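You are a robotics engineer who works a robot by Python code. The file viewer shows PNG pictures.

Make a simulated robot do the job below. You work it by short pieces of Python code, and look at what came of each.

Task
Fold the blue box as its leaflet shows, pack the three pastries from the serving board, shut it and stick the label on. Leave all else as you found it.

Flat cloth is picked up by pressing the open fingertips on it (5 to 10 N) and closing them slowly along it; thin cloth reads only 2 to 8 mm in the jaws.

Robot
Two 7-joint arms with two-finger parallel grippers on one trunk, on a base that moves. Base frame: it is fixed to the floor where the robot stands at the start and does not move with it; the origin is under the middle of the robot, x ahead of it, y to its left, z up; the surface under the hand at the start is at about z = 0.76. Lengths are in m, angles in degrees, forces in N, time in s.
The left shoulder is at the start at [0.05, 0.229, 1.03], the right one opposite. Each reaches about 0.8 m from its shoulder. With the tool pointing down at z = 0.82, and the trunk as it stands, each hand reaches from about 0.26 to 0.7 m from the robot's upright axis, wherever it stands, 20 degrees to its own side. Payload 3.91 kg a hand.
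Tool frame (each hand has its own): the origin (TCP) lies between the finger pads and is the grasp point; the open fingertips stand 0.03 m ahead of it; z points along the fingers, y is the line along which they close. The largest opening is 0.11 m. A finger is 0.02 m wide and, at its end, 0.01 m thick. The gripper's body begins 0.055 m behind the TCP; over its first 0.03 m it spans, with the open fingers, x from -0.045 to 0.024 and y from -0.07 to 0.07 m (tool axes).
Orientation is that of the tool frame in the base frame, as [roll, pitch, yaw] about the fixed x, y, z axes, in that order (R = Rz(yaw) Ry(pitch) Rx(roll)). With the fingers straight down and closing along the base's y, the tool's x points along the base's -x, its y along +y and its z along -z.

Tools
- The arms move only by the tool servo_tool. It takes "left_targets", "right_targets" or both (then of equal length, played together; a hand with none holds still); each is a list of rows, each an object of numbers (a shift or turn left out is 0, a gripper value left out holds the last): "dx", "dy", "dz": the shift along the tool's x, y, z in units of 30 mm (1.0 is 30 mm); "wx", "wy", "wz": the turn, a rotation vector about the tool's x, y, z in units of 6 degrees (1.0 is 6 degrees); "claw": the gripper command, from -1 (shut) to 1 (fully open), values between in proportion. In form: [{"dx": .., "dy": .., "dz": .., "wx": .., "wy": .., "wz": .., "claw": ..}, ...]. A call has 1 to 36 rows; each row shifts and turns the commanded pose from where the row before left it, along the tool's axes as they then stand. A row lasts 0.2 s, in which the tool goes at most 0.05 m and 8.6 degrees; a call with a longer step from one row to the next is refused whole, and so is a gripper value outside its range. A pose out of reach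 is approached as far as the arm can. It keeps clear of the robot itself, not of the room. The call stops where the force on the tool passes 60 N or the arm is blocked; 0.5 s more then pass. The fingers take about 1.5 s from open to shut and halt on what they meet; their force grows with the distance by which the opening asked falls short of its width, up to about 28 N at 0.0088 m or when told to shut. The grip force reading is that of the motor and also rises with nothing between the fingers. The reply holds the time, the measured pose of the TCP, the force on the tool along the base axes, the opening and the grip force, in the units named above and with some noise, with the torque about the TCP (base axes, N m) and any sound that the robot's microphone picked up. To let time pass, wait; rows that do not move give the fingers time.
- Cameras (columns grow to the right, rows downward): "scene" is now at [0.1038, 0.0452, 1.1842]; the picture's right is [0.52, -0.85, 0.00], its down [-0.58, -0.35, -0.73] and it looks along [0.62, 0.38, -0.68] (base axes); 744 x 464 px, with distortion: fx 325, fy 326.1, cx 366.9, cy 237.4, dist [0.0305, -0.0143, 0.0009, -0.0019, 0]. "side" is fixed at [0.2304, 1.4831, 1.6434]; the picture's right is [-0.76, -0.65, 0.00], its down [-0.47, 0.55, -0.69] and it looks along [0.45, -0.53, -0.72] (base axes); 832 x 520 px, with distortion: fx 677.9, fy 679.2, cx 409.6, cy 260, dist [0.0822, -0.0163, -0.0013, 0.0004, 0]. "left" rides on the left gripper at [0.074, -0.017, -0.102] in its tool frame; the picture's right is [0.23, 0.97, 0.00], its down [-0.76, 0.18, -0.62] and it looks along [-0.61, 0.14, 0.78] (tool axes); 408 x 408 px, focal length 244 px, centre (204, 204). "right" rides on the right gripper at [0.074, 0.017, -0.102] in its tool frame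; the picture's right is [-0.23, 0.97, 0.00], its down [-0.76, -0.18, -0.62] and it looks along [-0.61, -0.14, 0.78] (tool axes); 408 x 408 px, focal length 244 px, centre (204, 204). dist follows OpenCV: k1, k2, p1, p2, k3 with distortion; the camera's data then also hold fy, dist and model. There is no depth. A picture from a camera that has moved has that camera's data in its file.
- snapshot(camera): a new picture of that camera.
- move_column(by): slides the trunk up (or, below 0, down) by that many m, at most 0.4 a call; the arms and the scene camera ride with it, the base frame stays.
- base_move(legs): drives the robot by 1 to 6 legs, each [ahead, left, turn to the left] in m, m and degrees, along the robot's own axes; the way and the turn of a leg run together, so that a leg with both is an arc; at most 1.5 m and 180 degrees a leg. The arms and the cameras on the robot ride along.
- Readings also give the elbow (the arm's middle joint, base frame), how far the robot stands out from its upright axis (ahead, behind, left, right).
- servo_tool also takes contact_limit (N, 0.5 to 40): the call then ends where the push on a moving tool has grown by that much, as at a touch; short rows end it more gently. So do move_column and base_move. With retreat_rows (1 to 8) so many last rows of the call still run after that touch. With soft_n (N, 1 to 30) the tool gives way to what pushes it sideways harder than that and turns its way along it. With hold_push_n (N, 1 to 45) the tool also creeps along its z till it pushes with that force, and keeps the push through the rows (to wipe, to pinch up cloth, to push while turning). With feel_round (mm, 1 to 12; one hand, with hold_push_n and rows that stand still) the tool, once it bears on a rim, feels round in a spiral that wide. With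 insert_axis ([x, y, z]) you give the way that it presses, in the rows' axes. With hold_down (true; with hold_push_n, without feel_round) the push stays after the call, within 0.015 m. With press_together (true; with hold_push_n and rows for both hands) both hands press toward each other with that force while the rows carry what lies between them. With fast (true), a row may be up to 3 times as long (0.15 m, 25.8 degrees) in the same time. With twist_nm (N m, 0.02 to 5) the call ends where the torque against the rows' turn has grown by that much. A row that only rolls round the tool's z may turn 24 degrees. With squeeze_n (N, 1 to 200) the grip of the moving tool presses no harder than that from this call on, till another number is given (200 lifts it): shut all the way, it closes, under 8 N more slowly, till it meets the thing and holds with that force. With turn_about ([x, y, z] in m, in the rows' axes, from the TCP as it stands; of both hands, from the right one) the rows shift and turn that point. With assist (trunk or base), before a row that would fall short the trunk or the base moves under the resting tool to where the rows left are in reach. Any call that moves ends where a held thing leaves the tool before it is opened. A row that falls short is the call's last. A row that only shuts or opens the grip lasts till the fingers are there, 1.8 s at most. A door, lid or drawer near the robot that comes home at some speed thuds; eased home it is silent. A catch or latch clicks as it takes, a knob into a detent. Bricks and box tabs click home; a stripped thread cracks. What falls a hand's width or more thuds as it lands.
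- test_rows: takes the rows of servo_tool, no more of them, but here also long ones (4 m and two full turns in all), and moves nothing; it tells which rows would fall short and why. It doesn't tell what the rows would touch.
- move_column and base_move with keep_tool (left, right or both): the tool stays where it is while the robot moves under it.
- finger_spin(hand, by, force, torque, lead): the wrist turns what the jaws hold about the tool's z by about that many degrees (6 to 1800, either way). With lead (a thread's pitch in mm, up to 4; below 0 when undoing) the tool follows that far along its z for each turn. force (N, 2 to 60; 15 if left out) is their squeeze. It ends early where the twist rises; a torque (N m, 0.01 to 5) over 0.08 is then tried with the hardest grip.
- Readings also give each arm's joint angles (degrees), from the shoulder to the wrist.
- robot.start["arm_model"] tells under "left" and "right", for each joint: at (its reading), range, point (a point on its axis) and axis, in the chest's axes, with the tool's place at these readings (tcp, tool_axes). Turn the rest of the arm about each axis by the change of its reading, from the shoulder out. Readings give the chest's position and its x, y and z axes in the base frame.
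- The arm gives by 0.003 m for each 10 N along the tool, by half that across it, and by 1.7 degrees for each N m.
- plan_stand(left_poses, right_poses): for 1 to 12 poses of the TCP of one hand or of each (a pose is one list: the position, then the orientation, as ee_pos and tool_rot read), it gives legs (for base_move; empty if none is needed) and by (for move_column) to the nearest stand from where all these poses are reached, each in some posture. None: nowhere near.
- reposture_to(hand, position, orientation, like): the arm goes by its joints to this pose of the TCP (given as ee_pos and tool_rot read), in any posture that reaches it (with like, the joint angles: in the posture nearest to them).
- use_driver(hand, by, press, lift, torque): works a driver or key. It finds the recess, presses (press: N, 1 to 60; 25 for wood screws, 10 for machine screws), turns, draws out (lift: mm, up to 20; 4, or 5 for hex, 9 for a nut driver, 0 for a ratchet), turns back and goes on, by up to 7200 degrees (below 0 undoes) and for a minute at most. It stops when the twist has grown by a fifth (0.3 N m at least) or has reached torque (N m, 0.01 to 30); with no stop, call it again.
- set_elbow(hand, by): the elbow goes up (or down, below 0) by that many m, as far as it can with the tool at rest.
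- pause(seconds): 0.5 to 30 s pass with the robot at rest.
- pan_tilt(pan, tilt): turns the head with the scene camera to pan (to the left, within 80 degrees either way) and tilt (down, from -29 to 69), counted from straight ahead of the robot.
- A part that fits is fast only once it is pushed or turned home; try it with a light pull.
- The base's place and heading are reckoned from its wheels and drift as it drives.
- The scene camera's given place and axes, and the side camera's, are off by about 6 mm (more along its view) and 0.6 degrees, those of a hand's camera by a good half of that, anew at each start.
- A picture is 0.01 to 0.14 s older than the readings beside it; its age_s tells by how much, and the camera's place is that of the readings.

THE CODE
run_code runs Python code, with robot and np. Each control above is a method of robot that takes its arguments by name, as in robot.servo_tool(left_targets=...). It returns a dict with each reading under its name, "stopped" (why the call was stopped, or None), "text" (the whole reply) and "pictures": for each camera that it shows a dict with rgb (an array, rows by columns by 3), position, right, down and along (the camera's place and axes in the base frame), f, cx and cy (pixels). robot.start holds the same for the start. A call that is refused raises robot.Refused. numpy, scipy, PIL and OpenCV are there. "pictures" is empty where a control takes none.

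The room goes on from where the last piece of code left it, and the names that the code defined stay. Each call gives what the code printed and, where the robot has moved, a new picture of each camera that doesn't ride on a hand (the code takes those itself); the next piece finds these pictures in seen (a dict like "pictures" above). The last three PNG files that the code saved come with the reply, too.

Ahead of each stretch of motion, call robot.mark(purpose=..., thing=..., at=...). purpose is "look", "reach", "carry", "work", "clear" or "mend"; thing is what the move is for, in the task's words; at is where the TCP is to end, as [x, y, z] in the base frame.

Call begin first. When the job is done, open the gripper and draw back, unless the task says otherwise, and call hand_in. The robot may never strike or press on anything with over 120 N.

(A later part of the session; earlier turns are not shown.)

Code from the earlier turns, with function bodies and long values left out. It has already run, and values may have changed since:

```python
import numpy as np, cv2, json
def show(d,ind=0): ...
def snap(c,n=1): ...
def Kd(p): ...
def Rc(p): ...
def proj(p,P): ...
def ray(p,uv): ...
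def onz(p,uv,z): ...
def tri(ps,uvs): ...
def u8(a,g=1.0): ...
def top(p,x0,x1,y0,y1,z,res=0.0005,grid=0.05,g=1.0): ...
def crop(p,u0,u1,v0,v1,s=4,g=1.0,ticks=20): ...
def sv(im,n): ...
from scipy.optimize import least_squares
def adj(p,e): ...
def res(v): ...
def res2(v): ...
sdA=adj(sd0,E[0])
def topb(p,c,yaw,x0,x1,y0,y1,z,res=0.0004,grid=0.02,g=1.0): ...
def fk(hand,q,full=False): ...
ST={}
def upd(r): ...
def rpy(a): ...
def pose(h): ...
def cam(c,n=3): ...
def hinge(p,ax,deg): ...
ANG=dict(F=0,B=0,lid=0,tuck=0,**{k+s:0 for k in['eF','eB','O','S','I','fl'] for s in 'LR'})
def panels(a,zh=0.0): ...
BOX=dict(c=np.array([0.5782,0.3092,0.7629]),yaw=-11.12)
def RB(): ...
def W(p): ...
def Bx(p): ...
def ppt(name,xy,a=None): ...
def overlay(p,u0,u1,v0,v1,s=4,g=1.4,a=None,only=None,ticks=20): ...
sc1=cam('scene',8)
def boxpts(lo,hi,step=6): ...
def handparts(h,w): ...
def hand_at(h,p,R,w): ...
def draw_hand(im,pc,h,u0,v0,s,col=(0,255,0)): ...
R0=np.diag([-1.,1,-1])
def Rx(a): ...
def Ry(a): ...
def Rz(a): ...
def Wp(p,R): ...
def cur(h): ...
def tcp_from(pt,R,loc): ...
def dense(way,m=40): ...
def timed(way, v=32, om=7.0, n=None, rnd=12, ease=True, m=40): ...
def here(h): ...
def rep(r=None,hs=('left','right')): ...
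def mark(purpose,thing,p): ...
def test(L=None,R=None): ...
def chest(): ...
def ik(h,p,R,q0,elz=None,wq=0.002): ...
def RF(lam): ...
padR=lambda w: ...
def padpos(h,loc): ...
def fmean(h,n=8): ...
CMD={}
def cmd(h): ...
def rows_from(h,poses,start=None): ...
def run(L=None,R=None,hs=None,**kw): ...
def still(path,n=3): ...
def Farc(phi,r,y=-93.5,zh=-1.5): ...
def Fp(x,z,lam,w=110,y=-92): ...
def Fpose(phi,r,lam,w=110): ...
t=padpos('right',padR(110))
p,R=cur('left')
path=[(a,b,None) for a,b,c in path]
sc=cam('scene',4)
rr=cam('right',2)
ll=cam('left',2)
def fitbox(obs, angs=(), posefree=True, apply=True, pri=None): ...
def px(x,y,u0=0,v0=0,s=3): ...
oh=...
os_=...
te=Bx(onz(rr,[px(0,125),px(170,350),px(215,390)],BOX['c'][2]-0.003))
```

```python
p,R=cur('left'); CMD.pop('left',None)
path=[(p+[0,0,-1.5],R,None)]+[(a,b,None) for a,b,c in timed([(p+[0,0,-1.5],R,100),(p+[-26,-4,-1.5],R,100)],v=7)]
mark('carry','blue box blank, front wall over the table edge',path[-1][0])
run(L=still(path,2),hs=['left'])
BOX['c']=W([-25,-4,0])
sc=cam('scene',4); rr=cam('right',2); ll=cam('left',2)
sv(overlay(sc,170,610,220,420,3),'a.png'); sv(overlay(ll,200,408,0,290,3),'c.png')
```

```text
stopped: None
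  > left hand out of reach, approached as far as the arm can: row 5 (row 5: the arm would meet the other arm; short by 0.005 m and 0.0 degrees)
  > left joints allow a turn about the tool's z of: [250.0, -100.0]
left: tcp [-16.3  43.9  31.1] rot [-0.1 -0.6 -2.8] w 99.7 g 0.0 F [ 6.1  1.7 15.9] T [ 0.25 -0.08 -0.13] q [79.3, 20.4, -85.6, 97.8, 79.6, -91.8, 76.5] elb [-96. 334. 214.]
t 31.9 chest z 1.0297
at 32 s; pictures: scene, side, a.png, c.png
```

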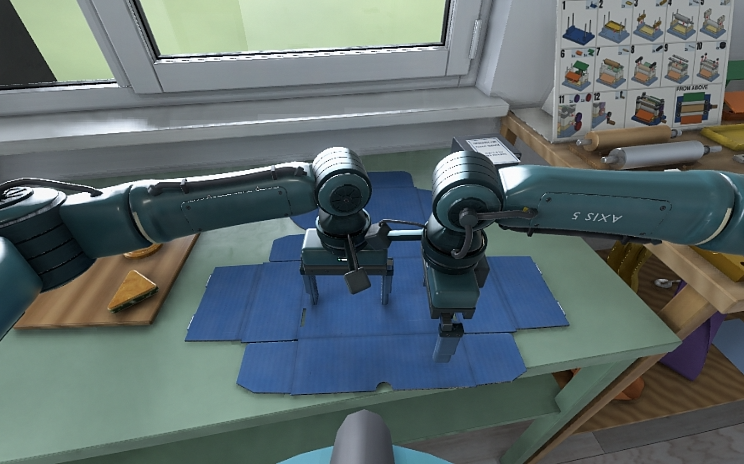

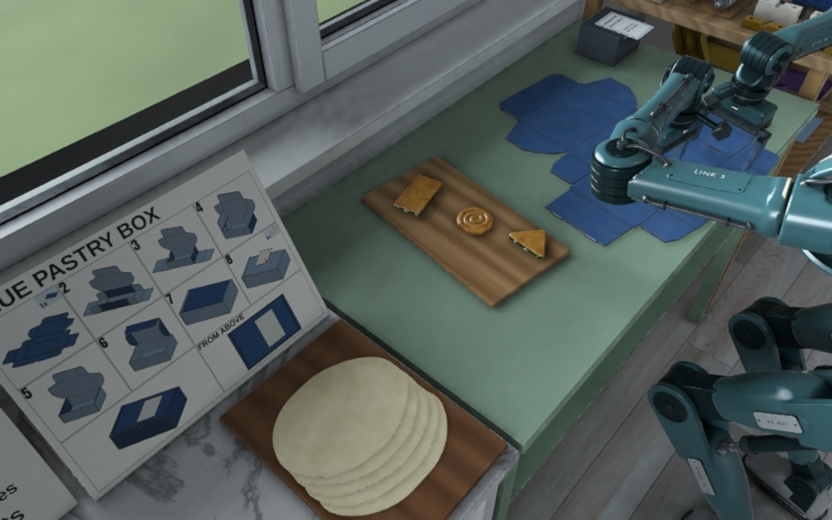

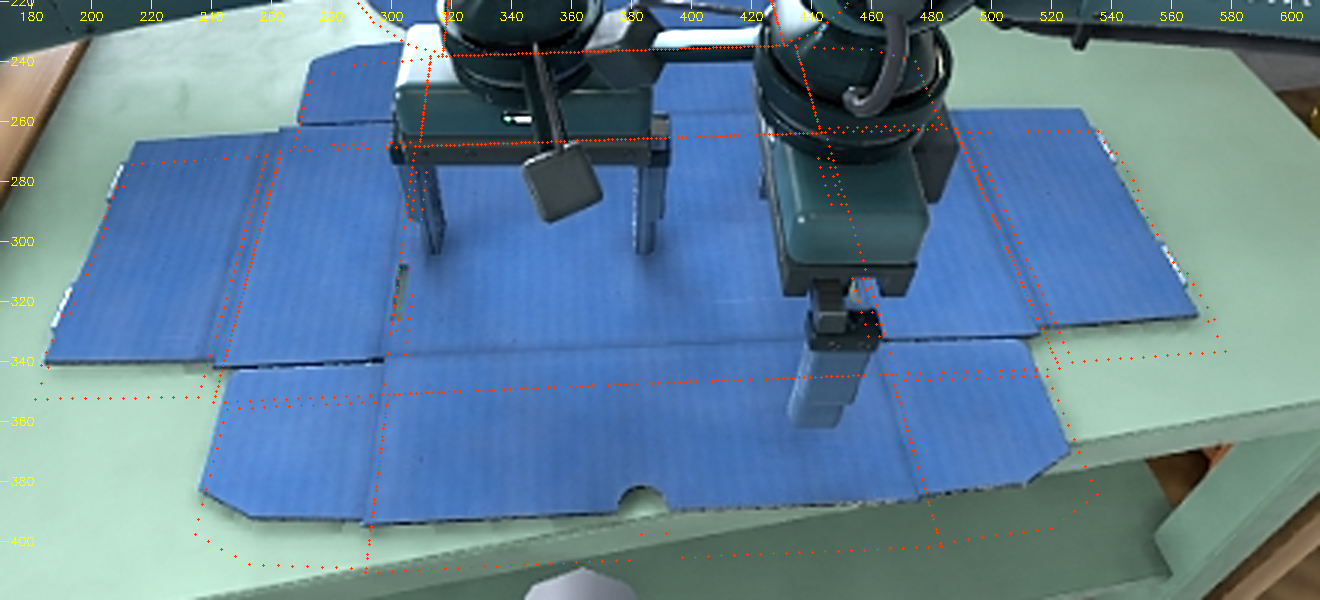

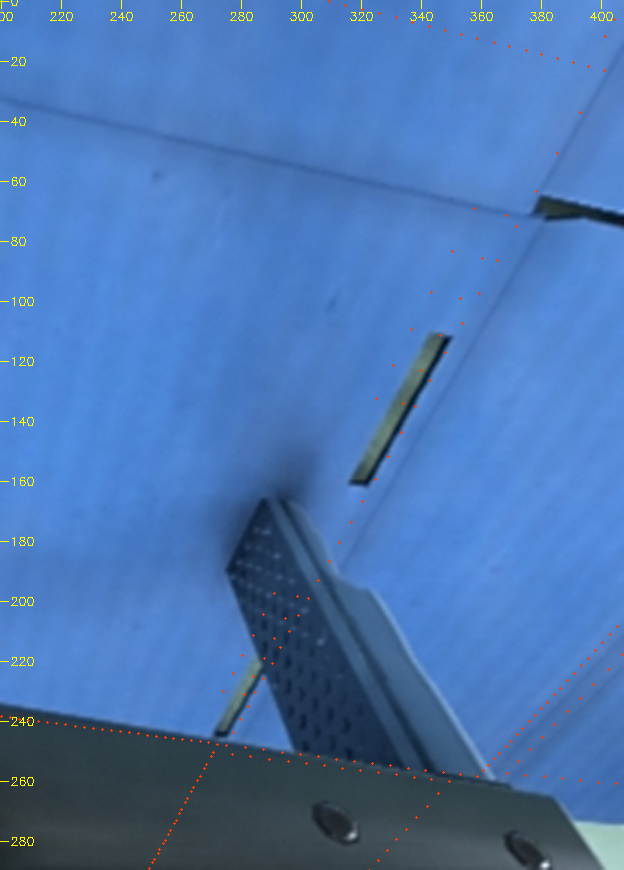

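```python
oh=[(ll,px(400,409,200),'base',(-40.5,114.5)),(ll,px(542,206,200),'base',(-78,117.5))]
os_=[(sc,px(362,523,170,220),'F',(-153.5,117.5)),(sc,px(919,496,170,220),'F',(-153.5,-117.5)),(sc,px(1198,315,170,220),'IR',(-71,-279)),(sc,px(1081,109,170,220),'IR',(71,-279)),(sc,px(134,142,170,220),'IL',(71,279)),(sc,px(46,360,170,220),'IL',(-71,279))]
fitbox(oh+os_); print(BOX); rep()
print('table edge scene',Bx(onz(sc,[(678,342),(240,419),(0,463)],BOX['c'][2]-0.003)))
from scipy.spatial import cKDTree
def hh(Lp,Rp):
    a=hand_at('left',*Lp); b=hand_at('right',*Rp); best=(1e9,)
    for k,v in a.items():
        t=cKDTree(v)
        for k2,v2 in b.items():
            d=t.query(v2)[0].min()
            if d<best[0]: best=(round(d,1),k,k2)
    return best
print(hh(here('left'),here('right')))
YF=-102
def Fpose(phi,r,lam,w=110): return (tcp_from(Farc(phi,r,y=YF),RF(lam),padR(w)),RF(lam),w)
def Fp(x,z,lam,w=110): return (tcp_from([x,YF,z],RF(lam),padR(w)),RF(lam),w)
appr=timed([here('right'),Fp(-166,14,10),Fp(-166,-8,16),Fp(-156,-25,20),Fp(-146,-27,20)],v=16,rnd=5)
arc=[Fp(-145,-20,20),Fp(-145,-12,20),Fp(-145,-4,20)]+[Fpose(ph,68,20,w) for ph,w in[(5,110),(12,110),(20,110),(30,105),(40,95),(50,85),(60,75),(70,65),(80,55),(90,50),(100,50),(110,50),(120,50)]]
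print([hh(here('left'),x)[0] for x in appr+arc]); print(len(appr),len(arc))
r=robot.test_rows(right_targets=rows_from('right',appr+arc)); print(r['text'])
```

```text
shift [18.6  3.9  0. ] {} res [ 0.7  1.8 -1.6 -0.9  0.   0.7 -0.   1.4 -0.2  0.5 -1.1 -0.2  0.3 -0.6 -1.5  0.8]
{'c': array([0.5517, 0.3041, 0.7624]), 'yaw': np.float64(-8.489785192075773)}
left: tcp [-9.8 44.  31.1] rot [-0.1 -0.6 -2.8] w 99.7 g 0.0 F [ 6.1  1.7 15.9] T [ 0.25 -0.08 -0.13] q [79.3, 20.4, -85.6, 97.8, 79.6, -91.8, 76.5] elb [-89. 334. 214.]
right: tcp [-66.6 -78.6  53.3] rot [  1.7   0.2 -92.7] w 109.9 g 0.1 F [ 0.7 -0.7 -0.2] T [0.02 0.01 0.04] q [84.9, 34.6, -89.1, 116.7, -96.3, 89.7, -7.4] elb [-145. -369.  245.]
t 31.9 chest z 1.0297
table edge scene [[-101.6817 -420.8105   -3.    ]
 [-177.3668  174.2542   -3.    ]
 [-210.5838  426.4407   -3.    ]]
(np.float64(1.4), 'wrist', 'cam')
[np.float64(5.0), np.float64(10.6), np.float64(14.5), np.float64(24.6), np.float64(27.1), np.float64(23.6), np.float64(22.1), np.float64(20.8), np.float64(19.8), np.float64(21.5), np.float64(25.2), np.float64(28.9), np.float64(32.8), np.float64(36.7), np.float64(41.2), np.float64(45.6), np.float64(48.6), np.float64(48.3), np.float64(43.8), np.float64(38.0), np.float64(30.2), np.float64(22.6), np.float64(15.7), np.float64(10.0)]
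8 16
every row is in reach
at 32 s; pictures: scene, side
```

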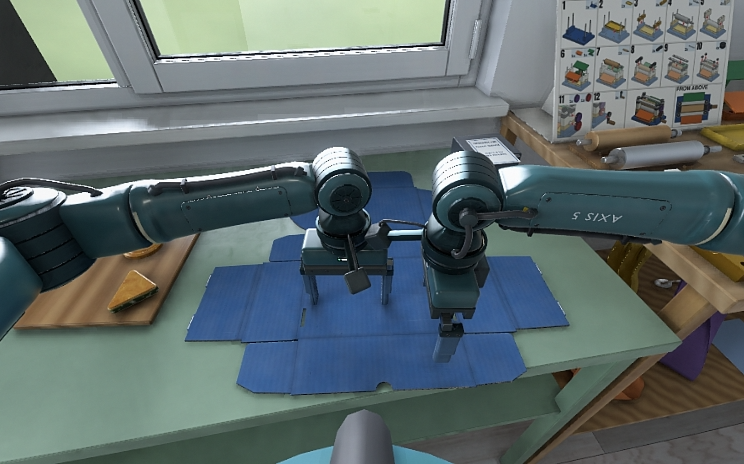

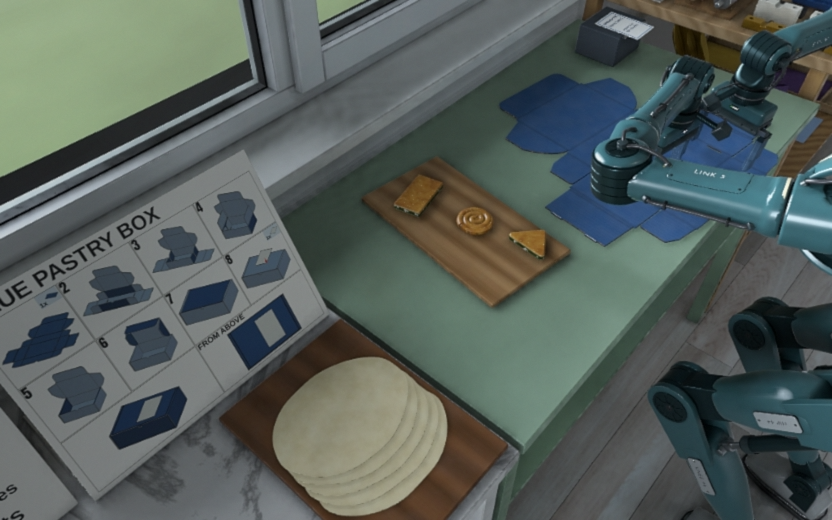

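```python
mark('reach','underside of the front wall',appr[-1][0])
run(R=still(appr,2)); 
mark('work','fold the front wall up',arc[9][0])
for seg in (arc[:4],arc[4:7],arc[7:10]):
    r=run(R=still(seg,3)); print('pad',padpos('right',padR(ST['right_width']*1000)))
    if r.get('stopped'): break
ANG['F']=62
rr=cam('right',1); sv(overlay(rr,0,408,0,290,3),'b.png')
```

```text
right meas-cmd [ 2.   2.  -0.7]
stopped: None
  > right joints allow a turn about the tool's z of: [190.0, -200.0]
right: tcp [-102.6 -100.    19.3] rot [ 19.9   0.1 -89.9] w 109.9 g 0.1 F [-1.2 -0.6 -1.3] T [-0.03  0.01  0.05] q [81.5, 41.2, -98.2, 136.2, -124.3, 86.7, 5.2] elb [-166. -398.  226.]
t 33.9 chest z 1.03
right meas-cmd [-0.5  0.5 -0.7]
stopped: None
  > right joints allow a turn about the tool's z of: [180.0, -200.0]
right: tcp [-104.  -101.5   49.2] rot [ 20.1   0.1 -90. ] w 109.9 g 0.0 F [-2.4 -0.6 -3.1] T [-0.01 -0.1   0.03] q [84.8, 41.7, -94.5, 137.6, -118.6, 89.0, 4.6] elb [-171. -402.  242.]
t 35.4 chest z 1.03
pad [-145.2667 -101.4555    2.1431]
right meas-cmd [ 1.2  1.2 -0.5]
stopped: None
  > right joints allow a turn about the tool's z of: [180.0, -180.0]
right: tcp [ -96.4 -100.8   76.8] rot [ 20.1   0.2 -89.9] w 105.6 g 1.2 F [-1.7  0.8 -3.9] T [-0.05 -0.09  0.01] q [87.7, 41.9, -91.1, 137.1, -113.1, 90.4, 2.9] elb [-169. -405.  259.]
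t 36.7 chest z 1.03
pad [-135.6721 -100.7184   30.4822]
right meas-cmd [ 0.2 -0.1 -1. ]
stopped: None
  > right joints allow a turn about the tool's z of: [180.0, -180.0]
right: tcp [ -87.1 -102.1   96.7] rot [ 20.2   0.2 -89.9] w 75.5 g 1.6 F [-2.2 -0.2 -2.8] T [ 0.   -0.03 -0.02] q [90.1, 41.9, -88.4, 135.1, -108.9, 91.3, 0.4] elb [-166. -402.  270.]
t 38.0 chest z 1.03
pad [-112.1817 -101.9569   55.5105]
at 38 s; pictures: scene, side, b.png
```

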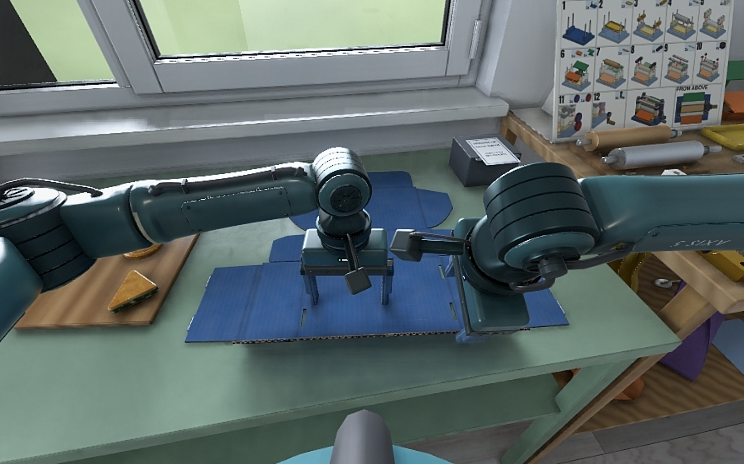

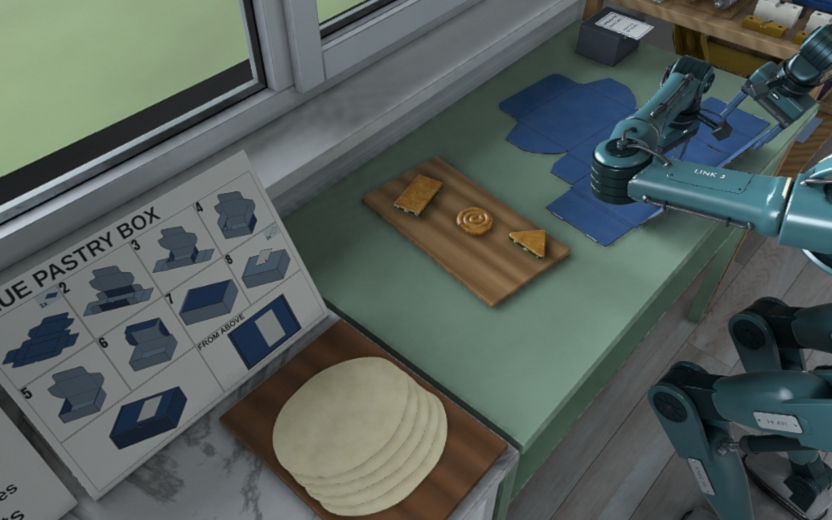

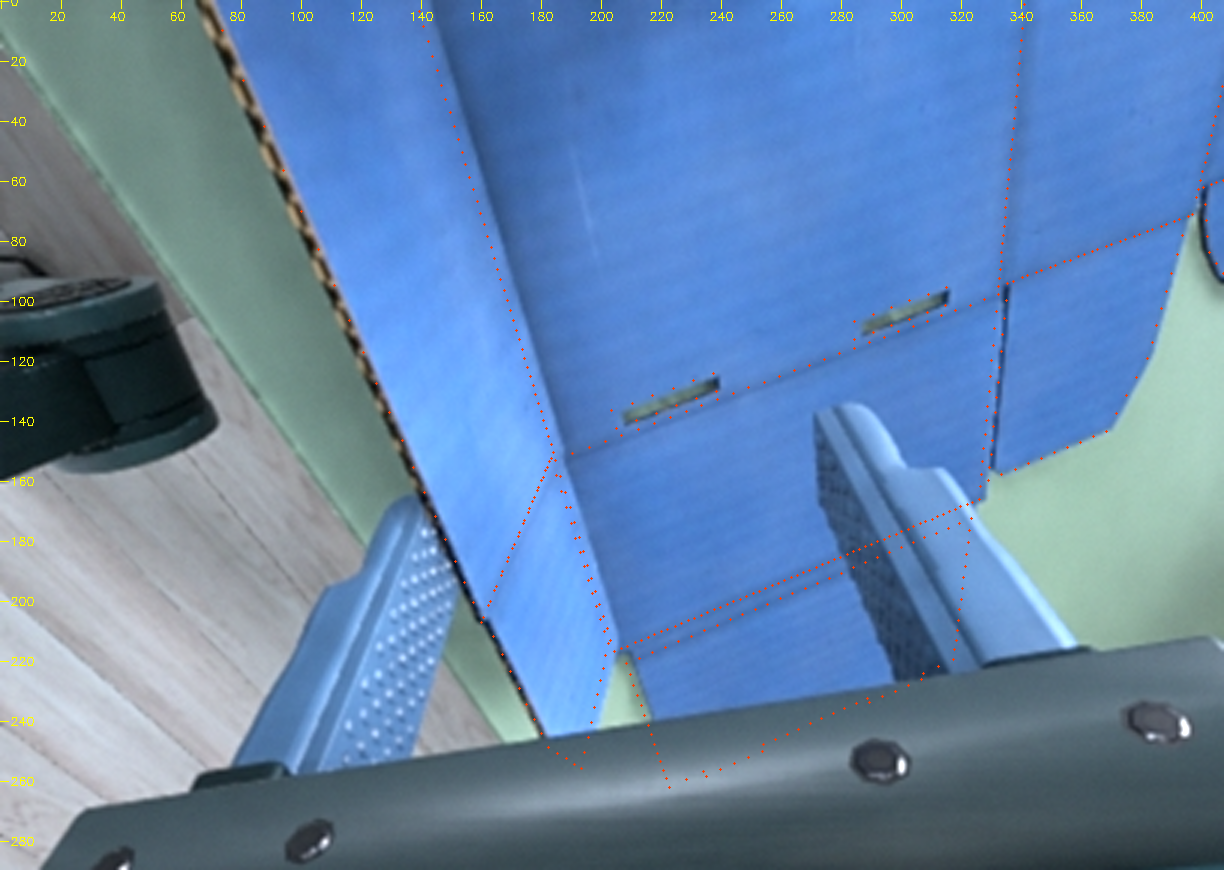

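```python
seg=[Fpose(ph,r_,lam,w) for ph,r_,lam,w in[(68,68,20,68),(78,67,20,60),(88,66,20,55),(97,66,20,50),(104,66,20,50),(108,66,20,50)]]
mark('work','fold the front wall past upright',seg[-1][0])
r=run(R=still(seg,2)); print('pad',padpos('right',padR(ST['right_width']*1000)))
rrA=cam('right',1)
seg=[Fpose(ph,r_,lam,w) for ph,r_,lam,w in[(103,66,18,50),(94,66,14,50),(84,66,9,50),(76,66,4,50),(72,66,0,50)]]
mark('clear','front wall',seg[-1][0])
r=run(R=still(seg,2)); print('pad',padpos('right',padR(ST['right_width']*1000)))
rr=cam('right',1); sc=cam('scene',3)
ANG['F']=108; sv(overlay(rrA,0,408,0,290,2),'a.png')
ANG['F']=90; sv(overlay(rr,0,408,0,290,3),'b.png'); sv(overlay(sc,170,610,220,420,3),'c.png')
```

```text
right meas-cmd [0.1 0.3 1.5]
stopped: None
  > right joints allow a turn about the tool's z of: [190.0, -170.0]
right: tcp [ -44.7 -101.7  100. ] rot [ 20.    0.2 -89.9] w 50.1 g 1.2 F [-2.9  0.7  1.3] T [-0.02  0.15  0.  ] q [90.7, 40.8, -88.9, 126.6, -108.4, 88.5, -6.6] elb [-162. -397.  273.]
t 39.7 chest z 1.0317
pad [ -57.9804 -101.5886   63.2418]
right meas-cmd [0.7 2.5 0.4]
stopped: None
  > right joints allow a turn about the tool's z of: [180.0, -160.0]
right: tcp [-73.1 -99.5  91.2] rot [  0.3   0.1 -89.7] w 49.8 g 0.2 F [-1.6 -0.2 -0.2] T [-0.    0.02  0.03] q [88.9, 38.8, -86.5, 118.9, -89.5, 92.7, -12.4] elb [-155. -389.  266.]
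t 41.2 chest z 1.0317
pad [-97.8843 -99.543   61.0701]
at 41 s; pictures: scene, side, a.png, b.png, c.png
```

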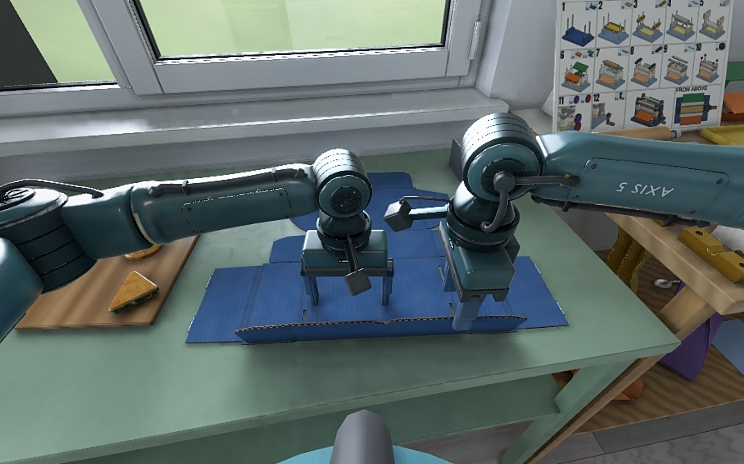

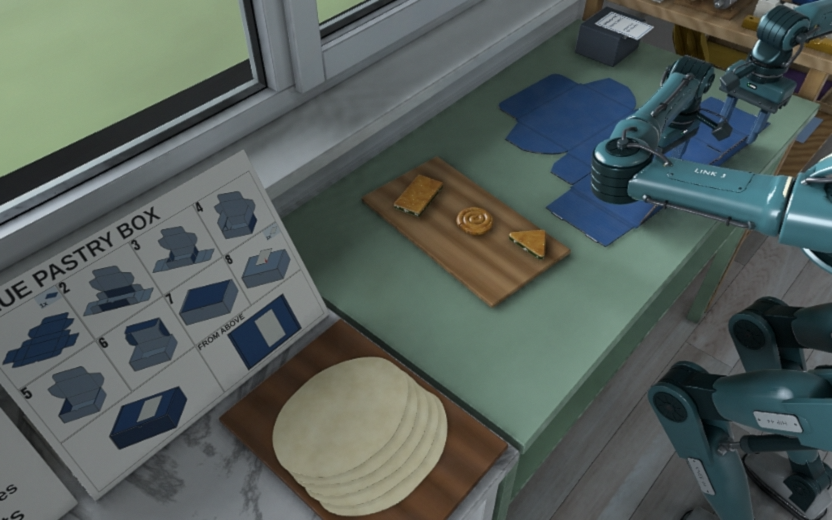

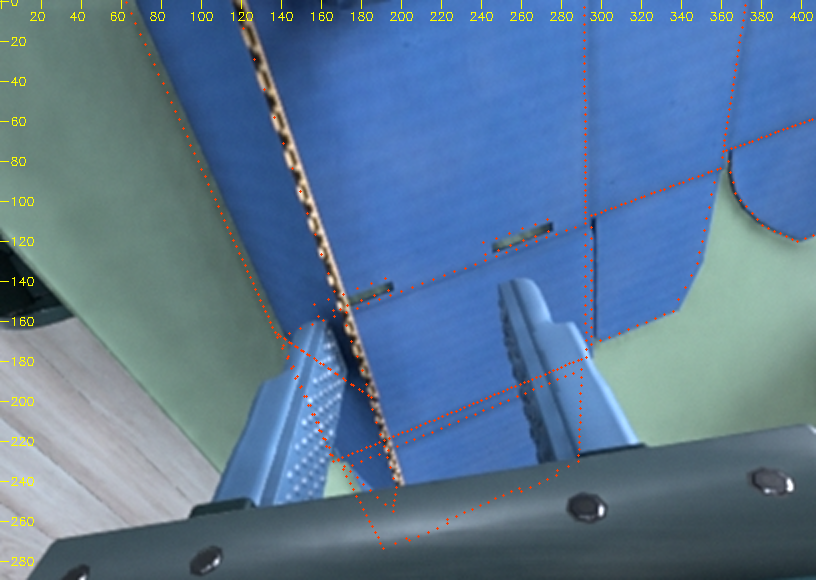

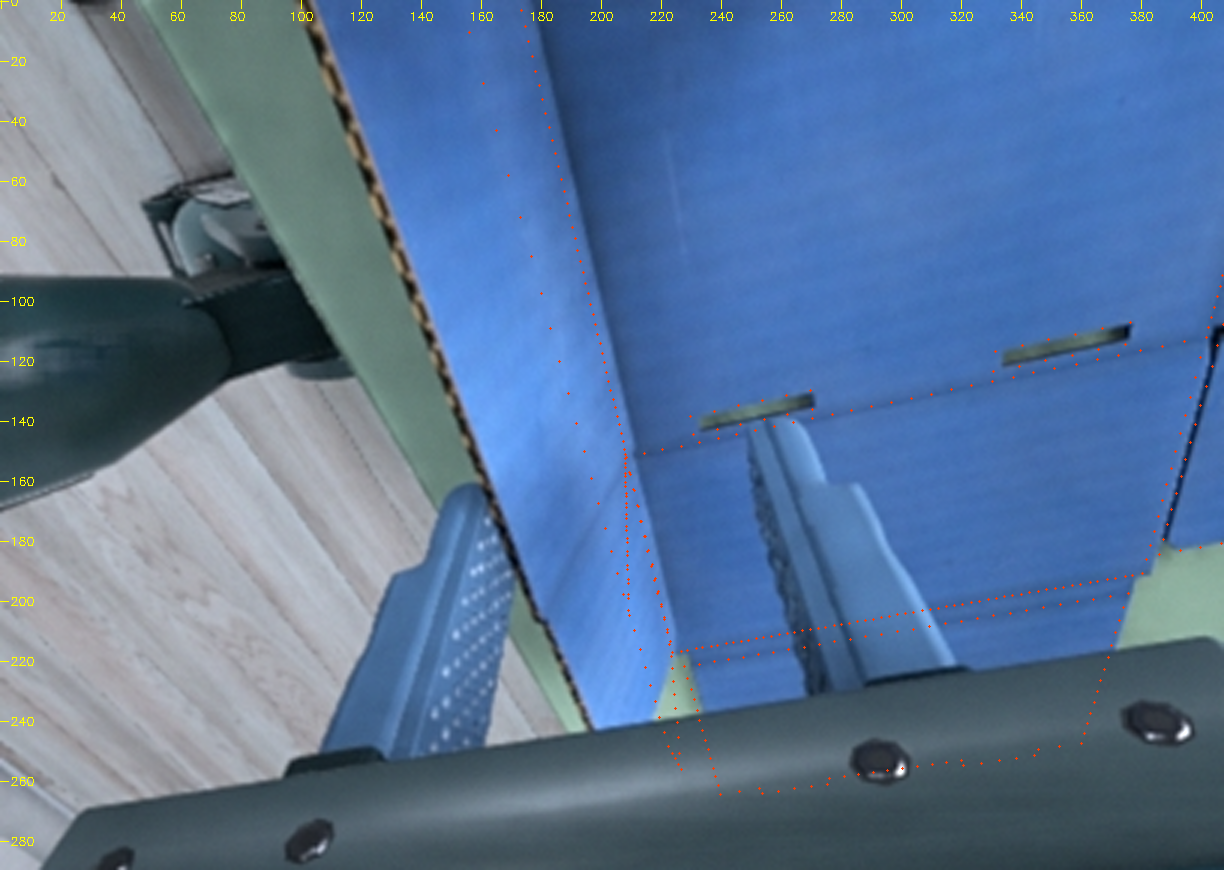

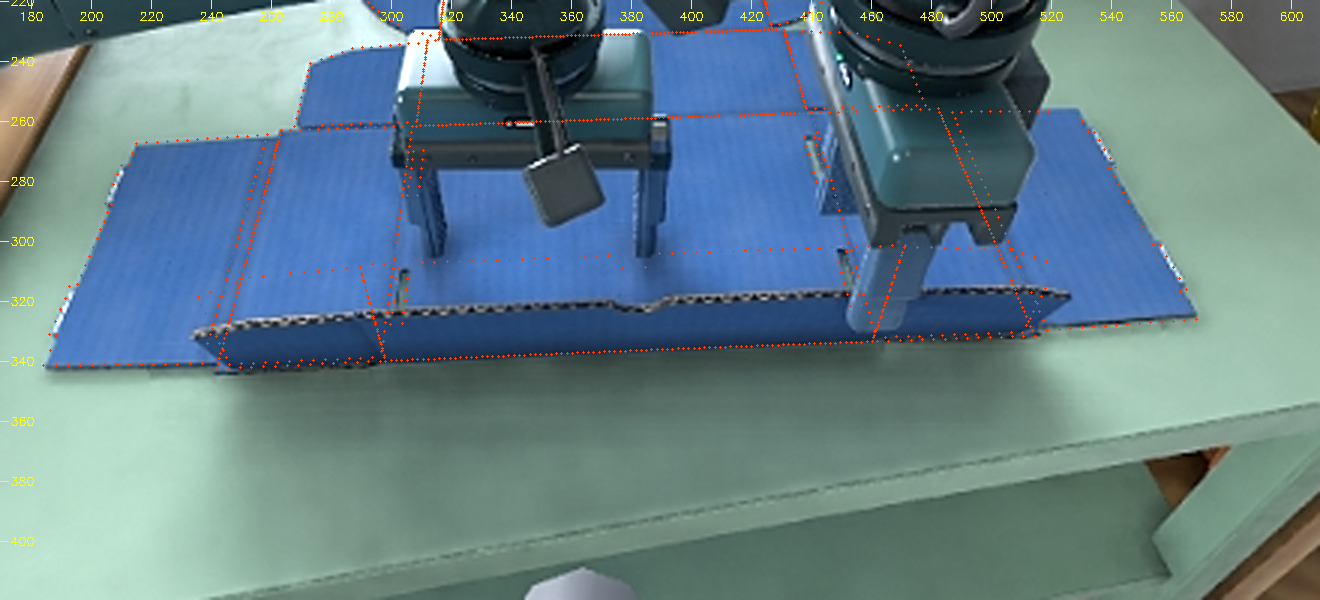

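```python
BOX['c']=W([1.5,0,0])
YF=-103
seg=[Fpose(ph,r_,lam,w) for ph,r_,lam,w in[(77,66,4,50),(86,65,9,48),(97,64,15,46),(108,64,20,44),(118,64,24,42),(126,64,25,40),(131,64,25,40)]]
seg2=[Fpose(ph,r_,lam,w) for ph,r_,lam,w in[(135,64,25,40),(143,64,23,40),(151,64,21,40),(157,64,20,40),(160,64,20,40)]]
pl,Rl=cur('left'); print(pl)
hop=[(pl+[0,0,3],Rl,None),(pl+[8,4,7],R0,95),(pl+[26,14,8],R0,85),(np.array([33,68,36.]),R0,80),(np.array([35,70,31.]),R0,80),(np.array([35,70,26.5]),R0,80)]
print([hh(here('left'),x) for x in seg[-3:]],[hh((a,b,90),seg[-1])[0] for a,b,c in hop],[hh(hop[-1],x)[0] for x in seg2])
mark('work','crease the front wall well past upright',seg[-1][0])
r=run(R=still(seg,2),hs=['left','right']); print('pad',padpos('right',padR(ST['right_width']*1000)))
ANG['F']=131; sv(overlay(cam('right',1),0,408,0,290,2),'a.png')
```

```text
[-11.5886  43.7072  31.    ]
[(np.float64(19.0), 'wrist', 'cam'), (np.float64(17.2), 'wrist', 'cam'), (np.float64(16.6), 'wrist', 'cam')] [np.float64(16.1), np.float64(25.9), np.float64(36.9), np.float64(51.6), np.float64(56.5), np.float64(59.0)] [np.float64(56.5), np.float64(50.4), np.float64(45.5), np.float64(43.2), np.float64(42.4)]
right meas-cmd [-0.5  0.1  1.5]
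stopped: None
  > right joints allow a turn about the tool's z of: [200.0, -180.0]
left: tcp [-11.7  43.7  31. ] rot [-0.1 -0.7 -2.5] w 99.8 g 0.0 F [ 6.5  0.8 15.1] T [ 0.3  -0.08 -0.01] q [79.0, 20.3, -85.7, 97.7, 79.4, -91.6, 76.6] elb [-89. 334. 213.]
right: tcp [ -31.2 -102.9   84.9] rot [ 25.    0.2 -90. ] w 40.5 g 1.4 F [-3.1 -0.5  1.8] T [ 0.03  0.14 -0.01] q [88.1, 41.0, -90.8, 126.8, -117.3, 86.4, -5.5] elb [-165. -397.  262.]
t 43.1 chest z 1.0317
pad [ -36.8348 -102.7629   49.153 ]
at 43 s; pictures: scene, side, a.png
```

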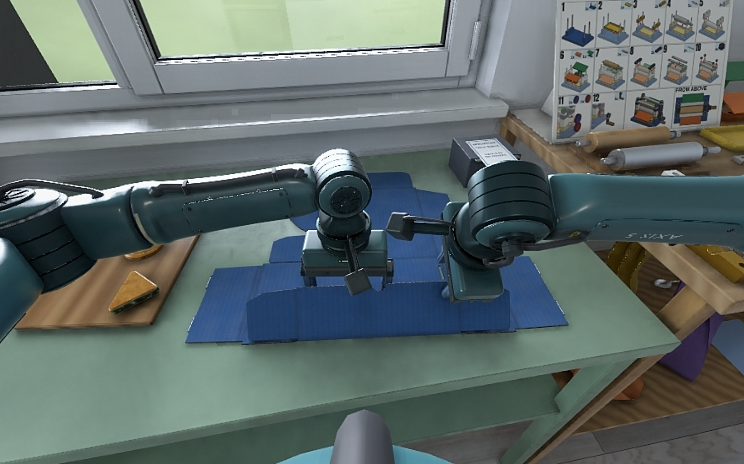

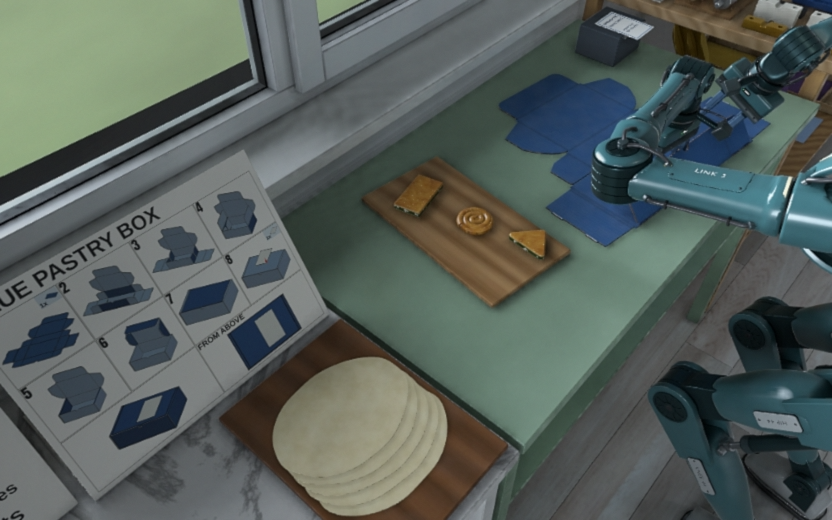

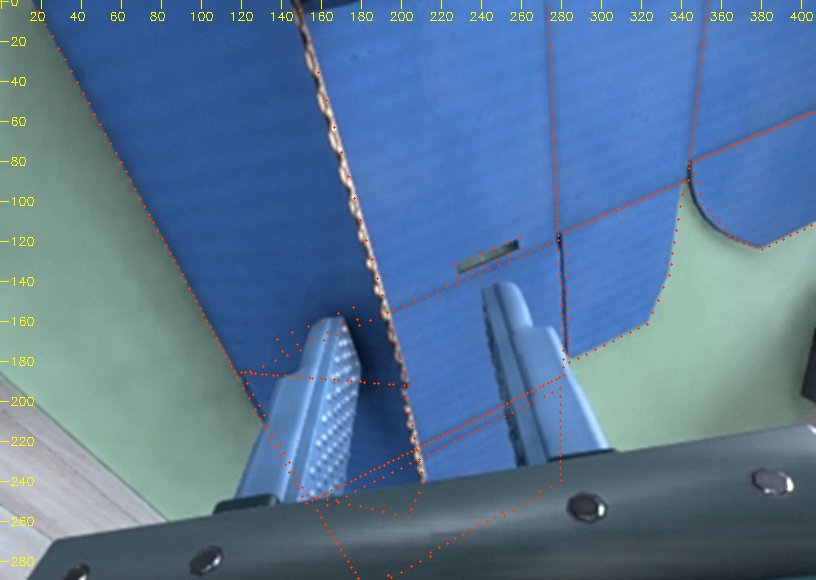

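```python
pl,Rl=cur('left'); CMD['left']=Wp(pl+[-2.2,-0.3,-5],Rl)
hop=[(pl+[-1,0,-2.5],Rl,None),(pl+[0,0,3],Rl,None),(pl+[9,5,8],R0,95),(pl+[28,16,9],R0,85),(np.array([33,68,36.]),R0,80),(np.array([35,70,30.]),R0,80),(np.array([35,70,26.]),R0,80)]
pin=[Fpose(132,62.2,25,40)]*len(hop)
mark('reach','floor of the blue box, to hold it farther back',hop[-1][0])
run(L=hop,R=pin)
seg2=[Fpose(ph,r_,lam,w) for ph,r_,lam,w in[(137,62.5,25,40),(145,62.5,23,40),(153,62.5,21,40),(159,62.5,20,40),(162,62.5,20,40)]]
mark('work','crease the front wall well past upright',seg2[-1][0])
run(R=still(seg2,3),hs=['left','right']); rrA=cam('right',1)
seg3=[Fpose(ph,r_,lam,w) for ph,r_,lam,w in[(156,62.5,19,40),(143,63,17,40),(128,63,14,40),(113,63,10,40),(98,63,6,40),(85,63,2,40),(77,63,0,40),(74,63,0,40)]]
mark('clear','front wall',seg3[-1][0])
run(R=still(seg3,3)); print('pad',padpos('right',padR(ST['right_width']*1000)))
rr=cam('right',1); sc=cam('scene',3)
ANG['F']=162; sv(overlay(rrA,0,408,0,290,2),'a.png')
ANG['F']=90; sv(overlay(rr,0,408,0,290,3),'b.png'); sv(overlay(sc,170,610,220,420,3),'c.png')
```

```text
left meas-cmd [-3.7 -3.   4.6]
right meas-cmd [0.4 0.3 1.5]
stopped: None
  > left joints allow a turn about the tool's z of: [240.0, -100.0]
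  > right joints allow a turn about the tool's z of: [200.0, -180.0]
left: tcp [31.3 67.  30.6] rot [-0.   0.8 -0.1] w 80.1 g 0.1 F [-5.5 -0.4 16.2] T [0.14 0.03 0.07] q [79.1, 21.7, -84.3, 88.9, 80.7, -91.7, 68.7] elb [-91. 341. 215.]
right: tcp [ -30.7 -102.7   82.9] rot [ 25.4   0.3 -90. ] w 39.8 g 0.0 F [-1.3 -0.5  3.5] T [0.04 0.08 0.01] q [87.9, 41.0, -90.9, 126.7, -117.8, 86.2, -5.4] elb [-165. -397.  262.]
t 44.9 chest z 1.0325
right meas-cmd [-0.8  1.3  6.1]
stopped: None
  > right joints allow a turn about the tool's z of: [210.0, -170.0]
left: tcp [31.5 67.1 30.6] rot [-0.   0.8 -0. ] w 80.1 g 0.0 F [-4.5 -0.3 15.3] T [ 0.12 -0.    0.05] q [79.1, 21.7, -84.3, 88.8, 80.6, -91.7, 68.7] elb [-91. 341. 215.]
right: tcp [ -10.3 -101.7   60.4] rot [ 20.3   0.3 -89.9] w 39.3 g 0.1 F [-1.8  1.  12. ] T [0.02 0.16 0.  ] q [85.7, 39.2, -91.3, 118.6, -114.6, 83.4, -11.4] elb [-158. -391.  248.]
t 47.0 chest z 1.0322
right meas-cmd [ 0.1  1.4 -1.5]
stopped: None
  > right joints allow a turn about the tool's z of: [180.0, -160.0]
right: tcp [ -75.7 -101.6   87.1] rot [  0.1   0.1 -89.9] w 39.9 g 0.0 F [ 0.1 -0.1 -0.5] T [-0.    0.01  0.01] q [89.7, 39.1, -87.2, 119.1, -89.0, 92.2, -12.3] elb [-157. -392.  264.]
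t 49.8 chest z 1.0293
pad [ -95.6436 -101.5351   57.0653]
at 50 s; pictures: scene, side, a.png, b.png, c.png
```

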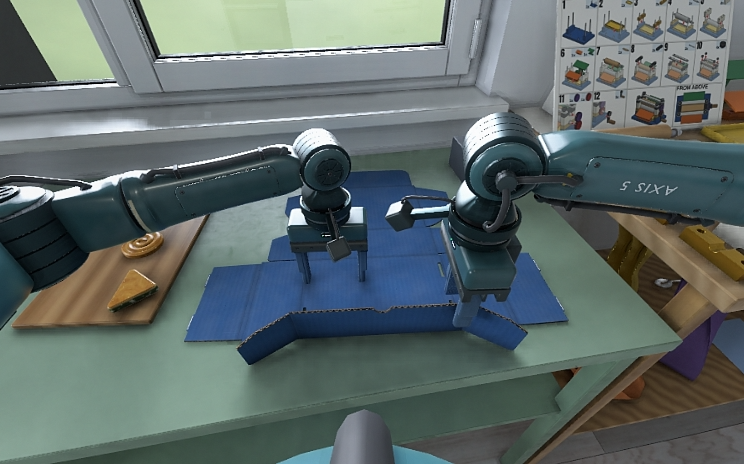

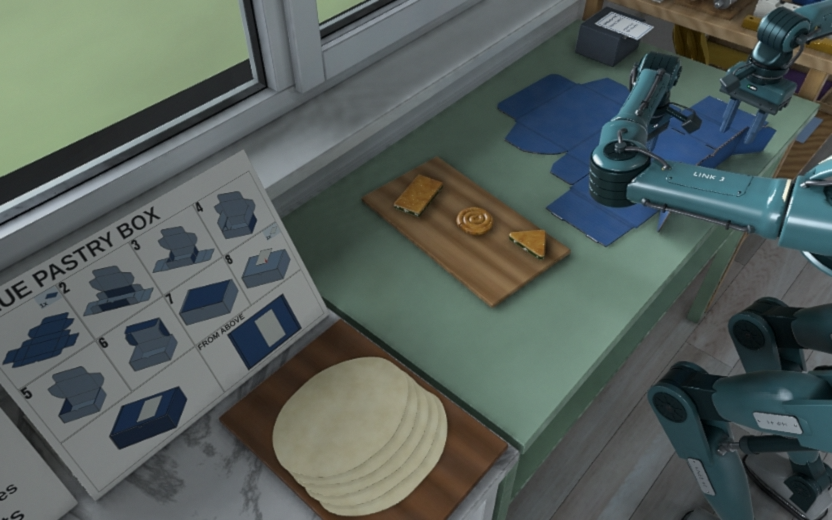

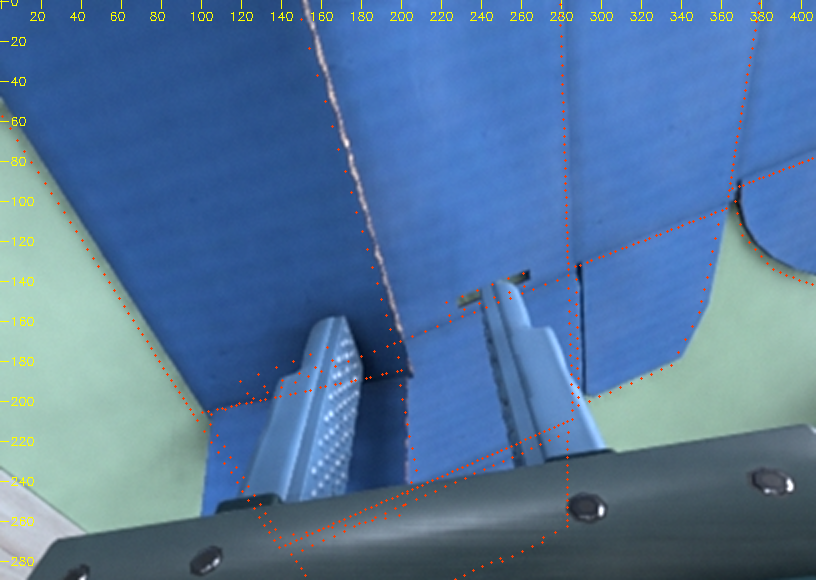

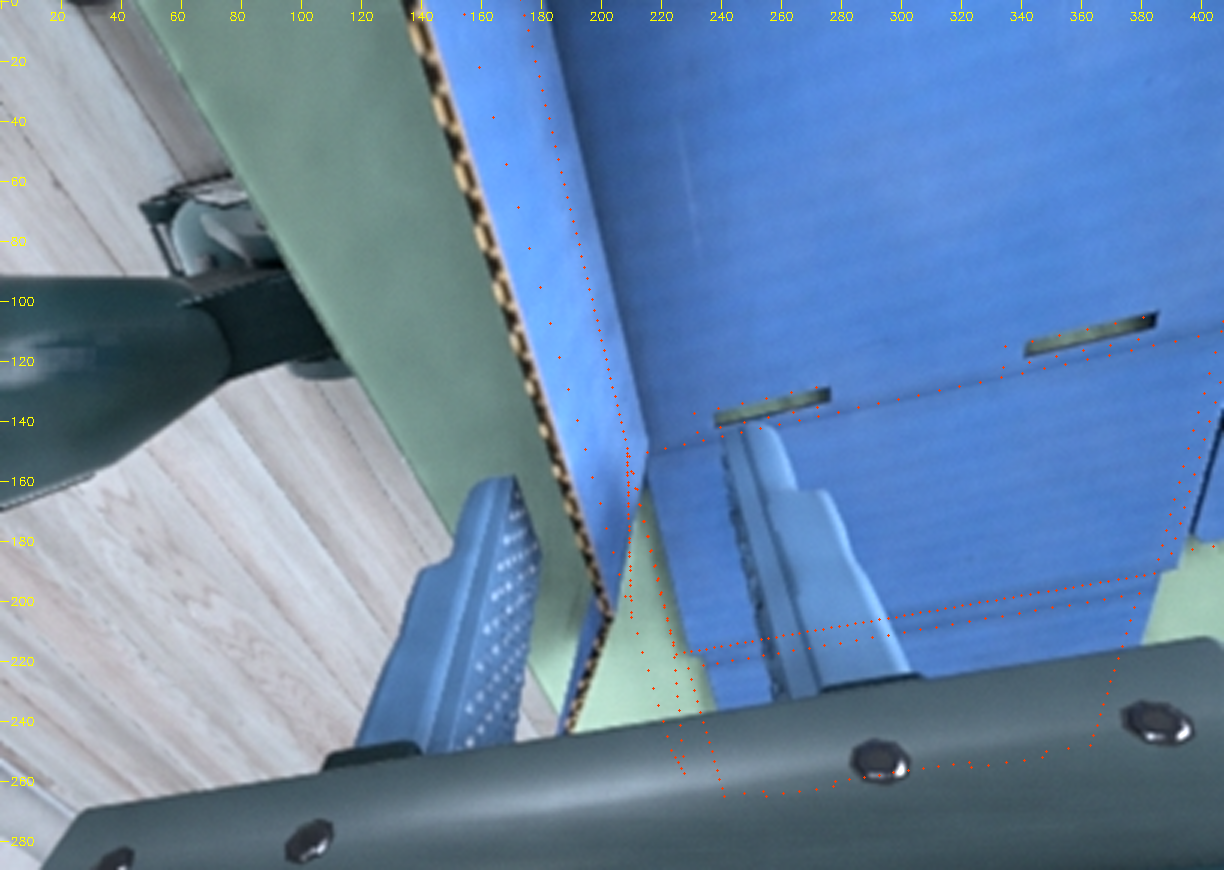

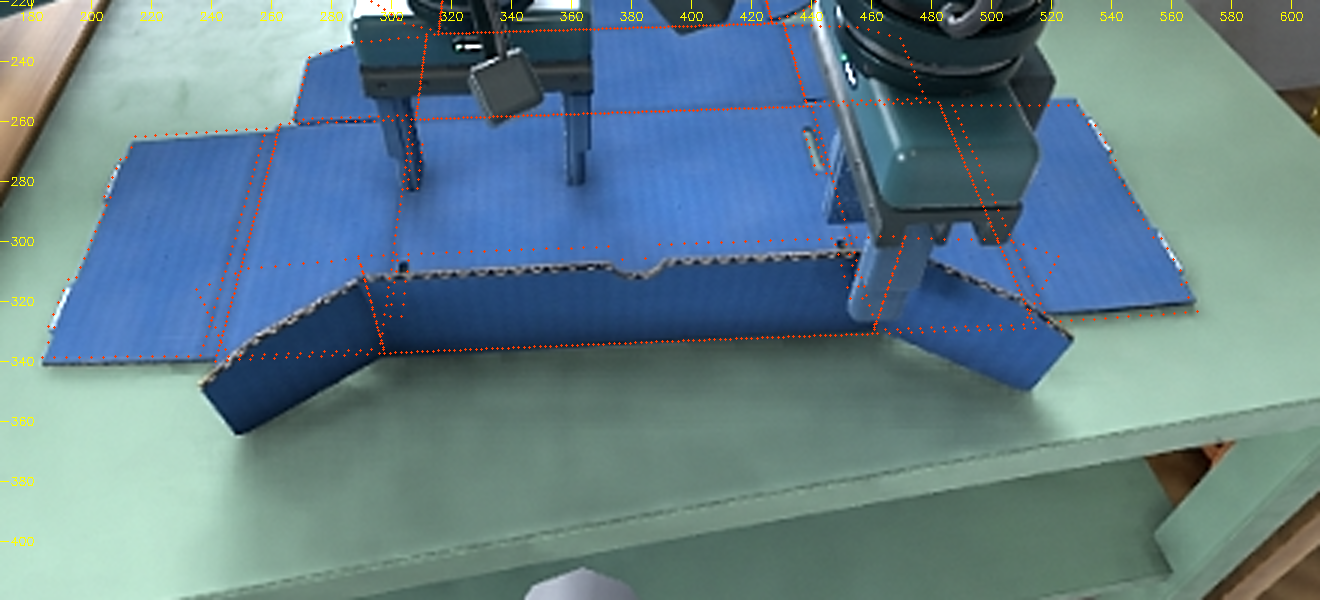

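```python
ANG.update(F=84,eFL=-30,eFR=-30)
ob=[(sc,px(43,364,170,220),'IL',(-71,279)),(sc,px(131,142,170,220),'IL',(71,279)),(sc,px(1075,99,170,220),'IR',(71,-279)),(sc,px(1195,300,170,220),'IR',(-71,-279)),
(rr,px(772,406),'base',(-40.5,-114.5),0.7),(rr,px(1090,334),'base',(40.5,-114.5),0.7),(rr,px(607,611),'F',(-153.5,-117.5,-1.5)),(sc,px(362,278,170,220),'F',(-153.5,117.5,-1.5)),
(sc,px(201,385,170,220),'eFL',(-135,190,-1.5)),(sc,px(237,435,170,220),'eFL',(-80.5,190,-3)),(sc,px(1073,338,170,220),'eFR',(-135,-190,-1.5)),(sc,px(1031,392,170,220),'eFR',(-80.5,-190,-3))]
fitbox(ob,['F','eFL','eFR']); print(BOX)
a=dict(ANG); a['F']=157
for e in (0,-20,-40,-60,-80,-100):
    a['eFR']=e; print(e,np.round(proj(rrA,W([ppt('eFR',(-80.5,-118),a),ppt('eFR',(-80.5,-140),a),ppt('eFR',(-152,-118),a),ppt('eFR',(-150,-140),a)]))*2).ravel())
sv(crop(rrA,60,260,150,270,6,1.5),'a.png')
```

```text
shift [2.4 0.5 0.9] {'F': np.float64(83.9), 'eFL': np.float64(-28.8), 'eFR': np.float64(-29.0)} res [-0.5 -0.9  0.  -0.9 -1.8 -0.8 -1.4 -0.3 -0.5  0.5 -0.2  0.1 -0.3  3.9 -1.6 -1.1 -0.7 -0.4 -0.2  0.8 -0.8 -0.6 -1.4  0.2]
{'c': array([0.5556, 0.304 , 0.7624]), 'yaw': np.float64(-7.550754161582711)}
0 [215. 410. 242. 454. 408. 377. 417. 427.]
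-20 [215. 411. 234. 466. 408. 377. 416. 439.]
-40 [214. 411. 223. 472. 408. 377. 412. 444.]
-60 [214. 411. 210. 470. 408. 377. 407. 441.]
-80 [214. 410. 196. 461. 408. 377. 401. 430.]
-100 [214. 410. 184. 444. 408. 376. 394. 410.]
at 50 s; pictures: a.png
```

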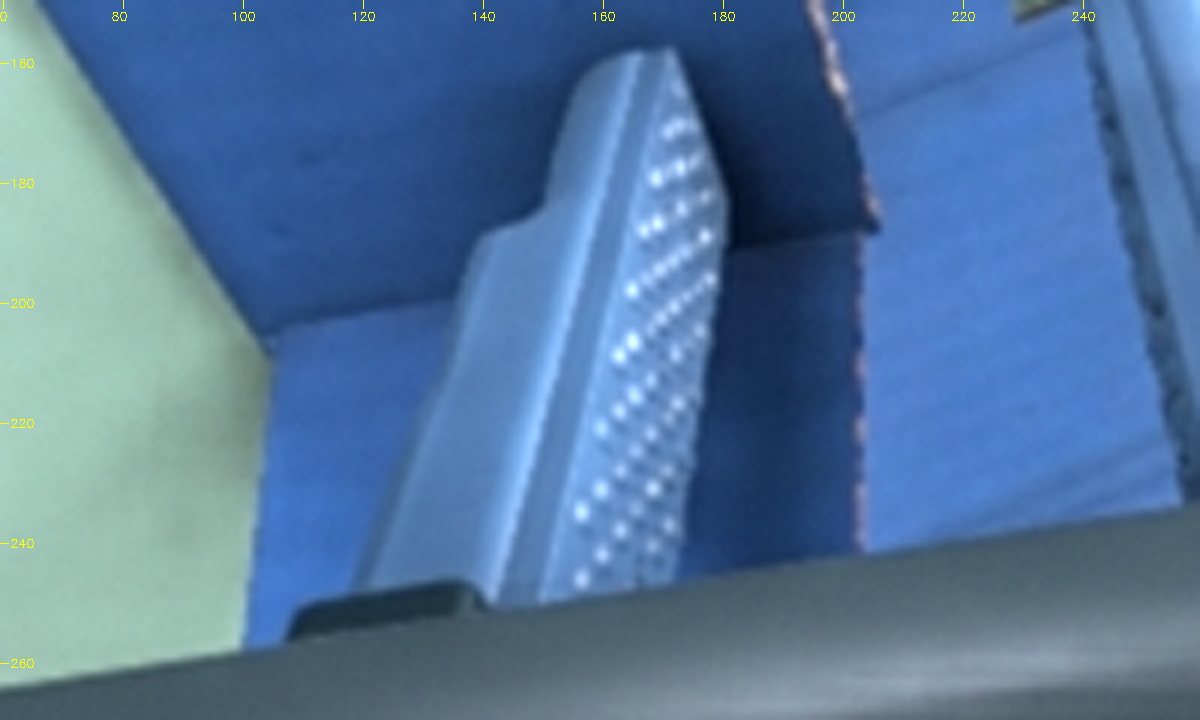

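```python
sv(crop(sc,0,240,175,340,6,1.4),'a.png'); sv(crop(sdA,350,580,145,315,6,1.3),'b.png')
sc=cam('scene',6); sv(crop(sc1,0,240,175,340,6,1.4),'a.png')
```

```text
at 50 s; pictures: b.png, a.png
```

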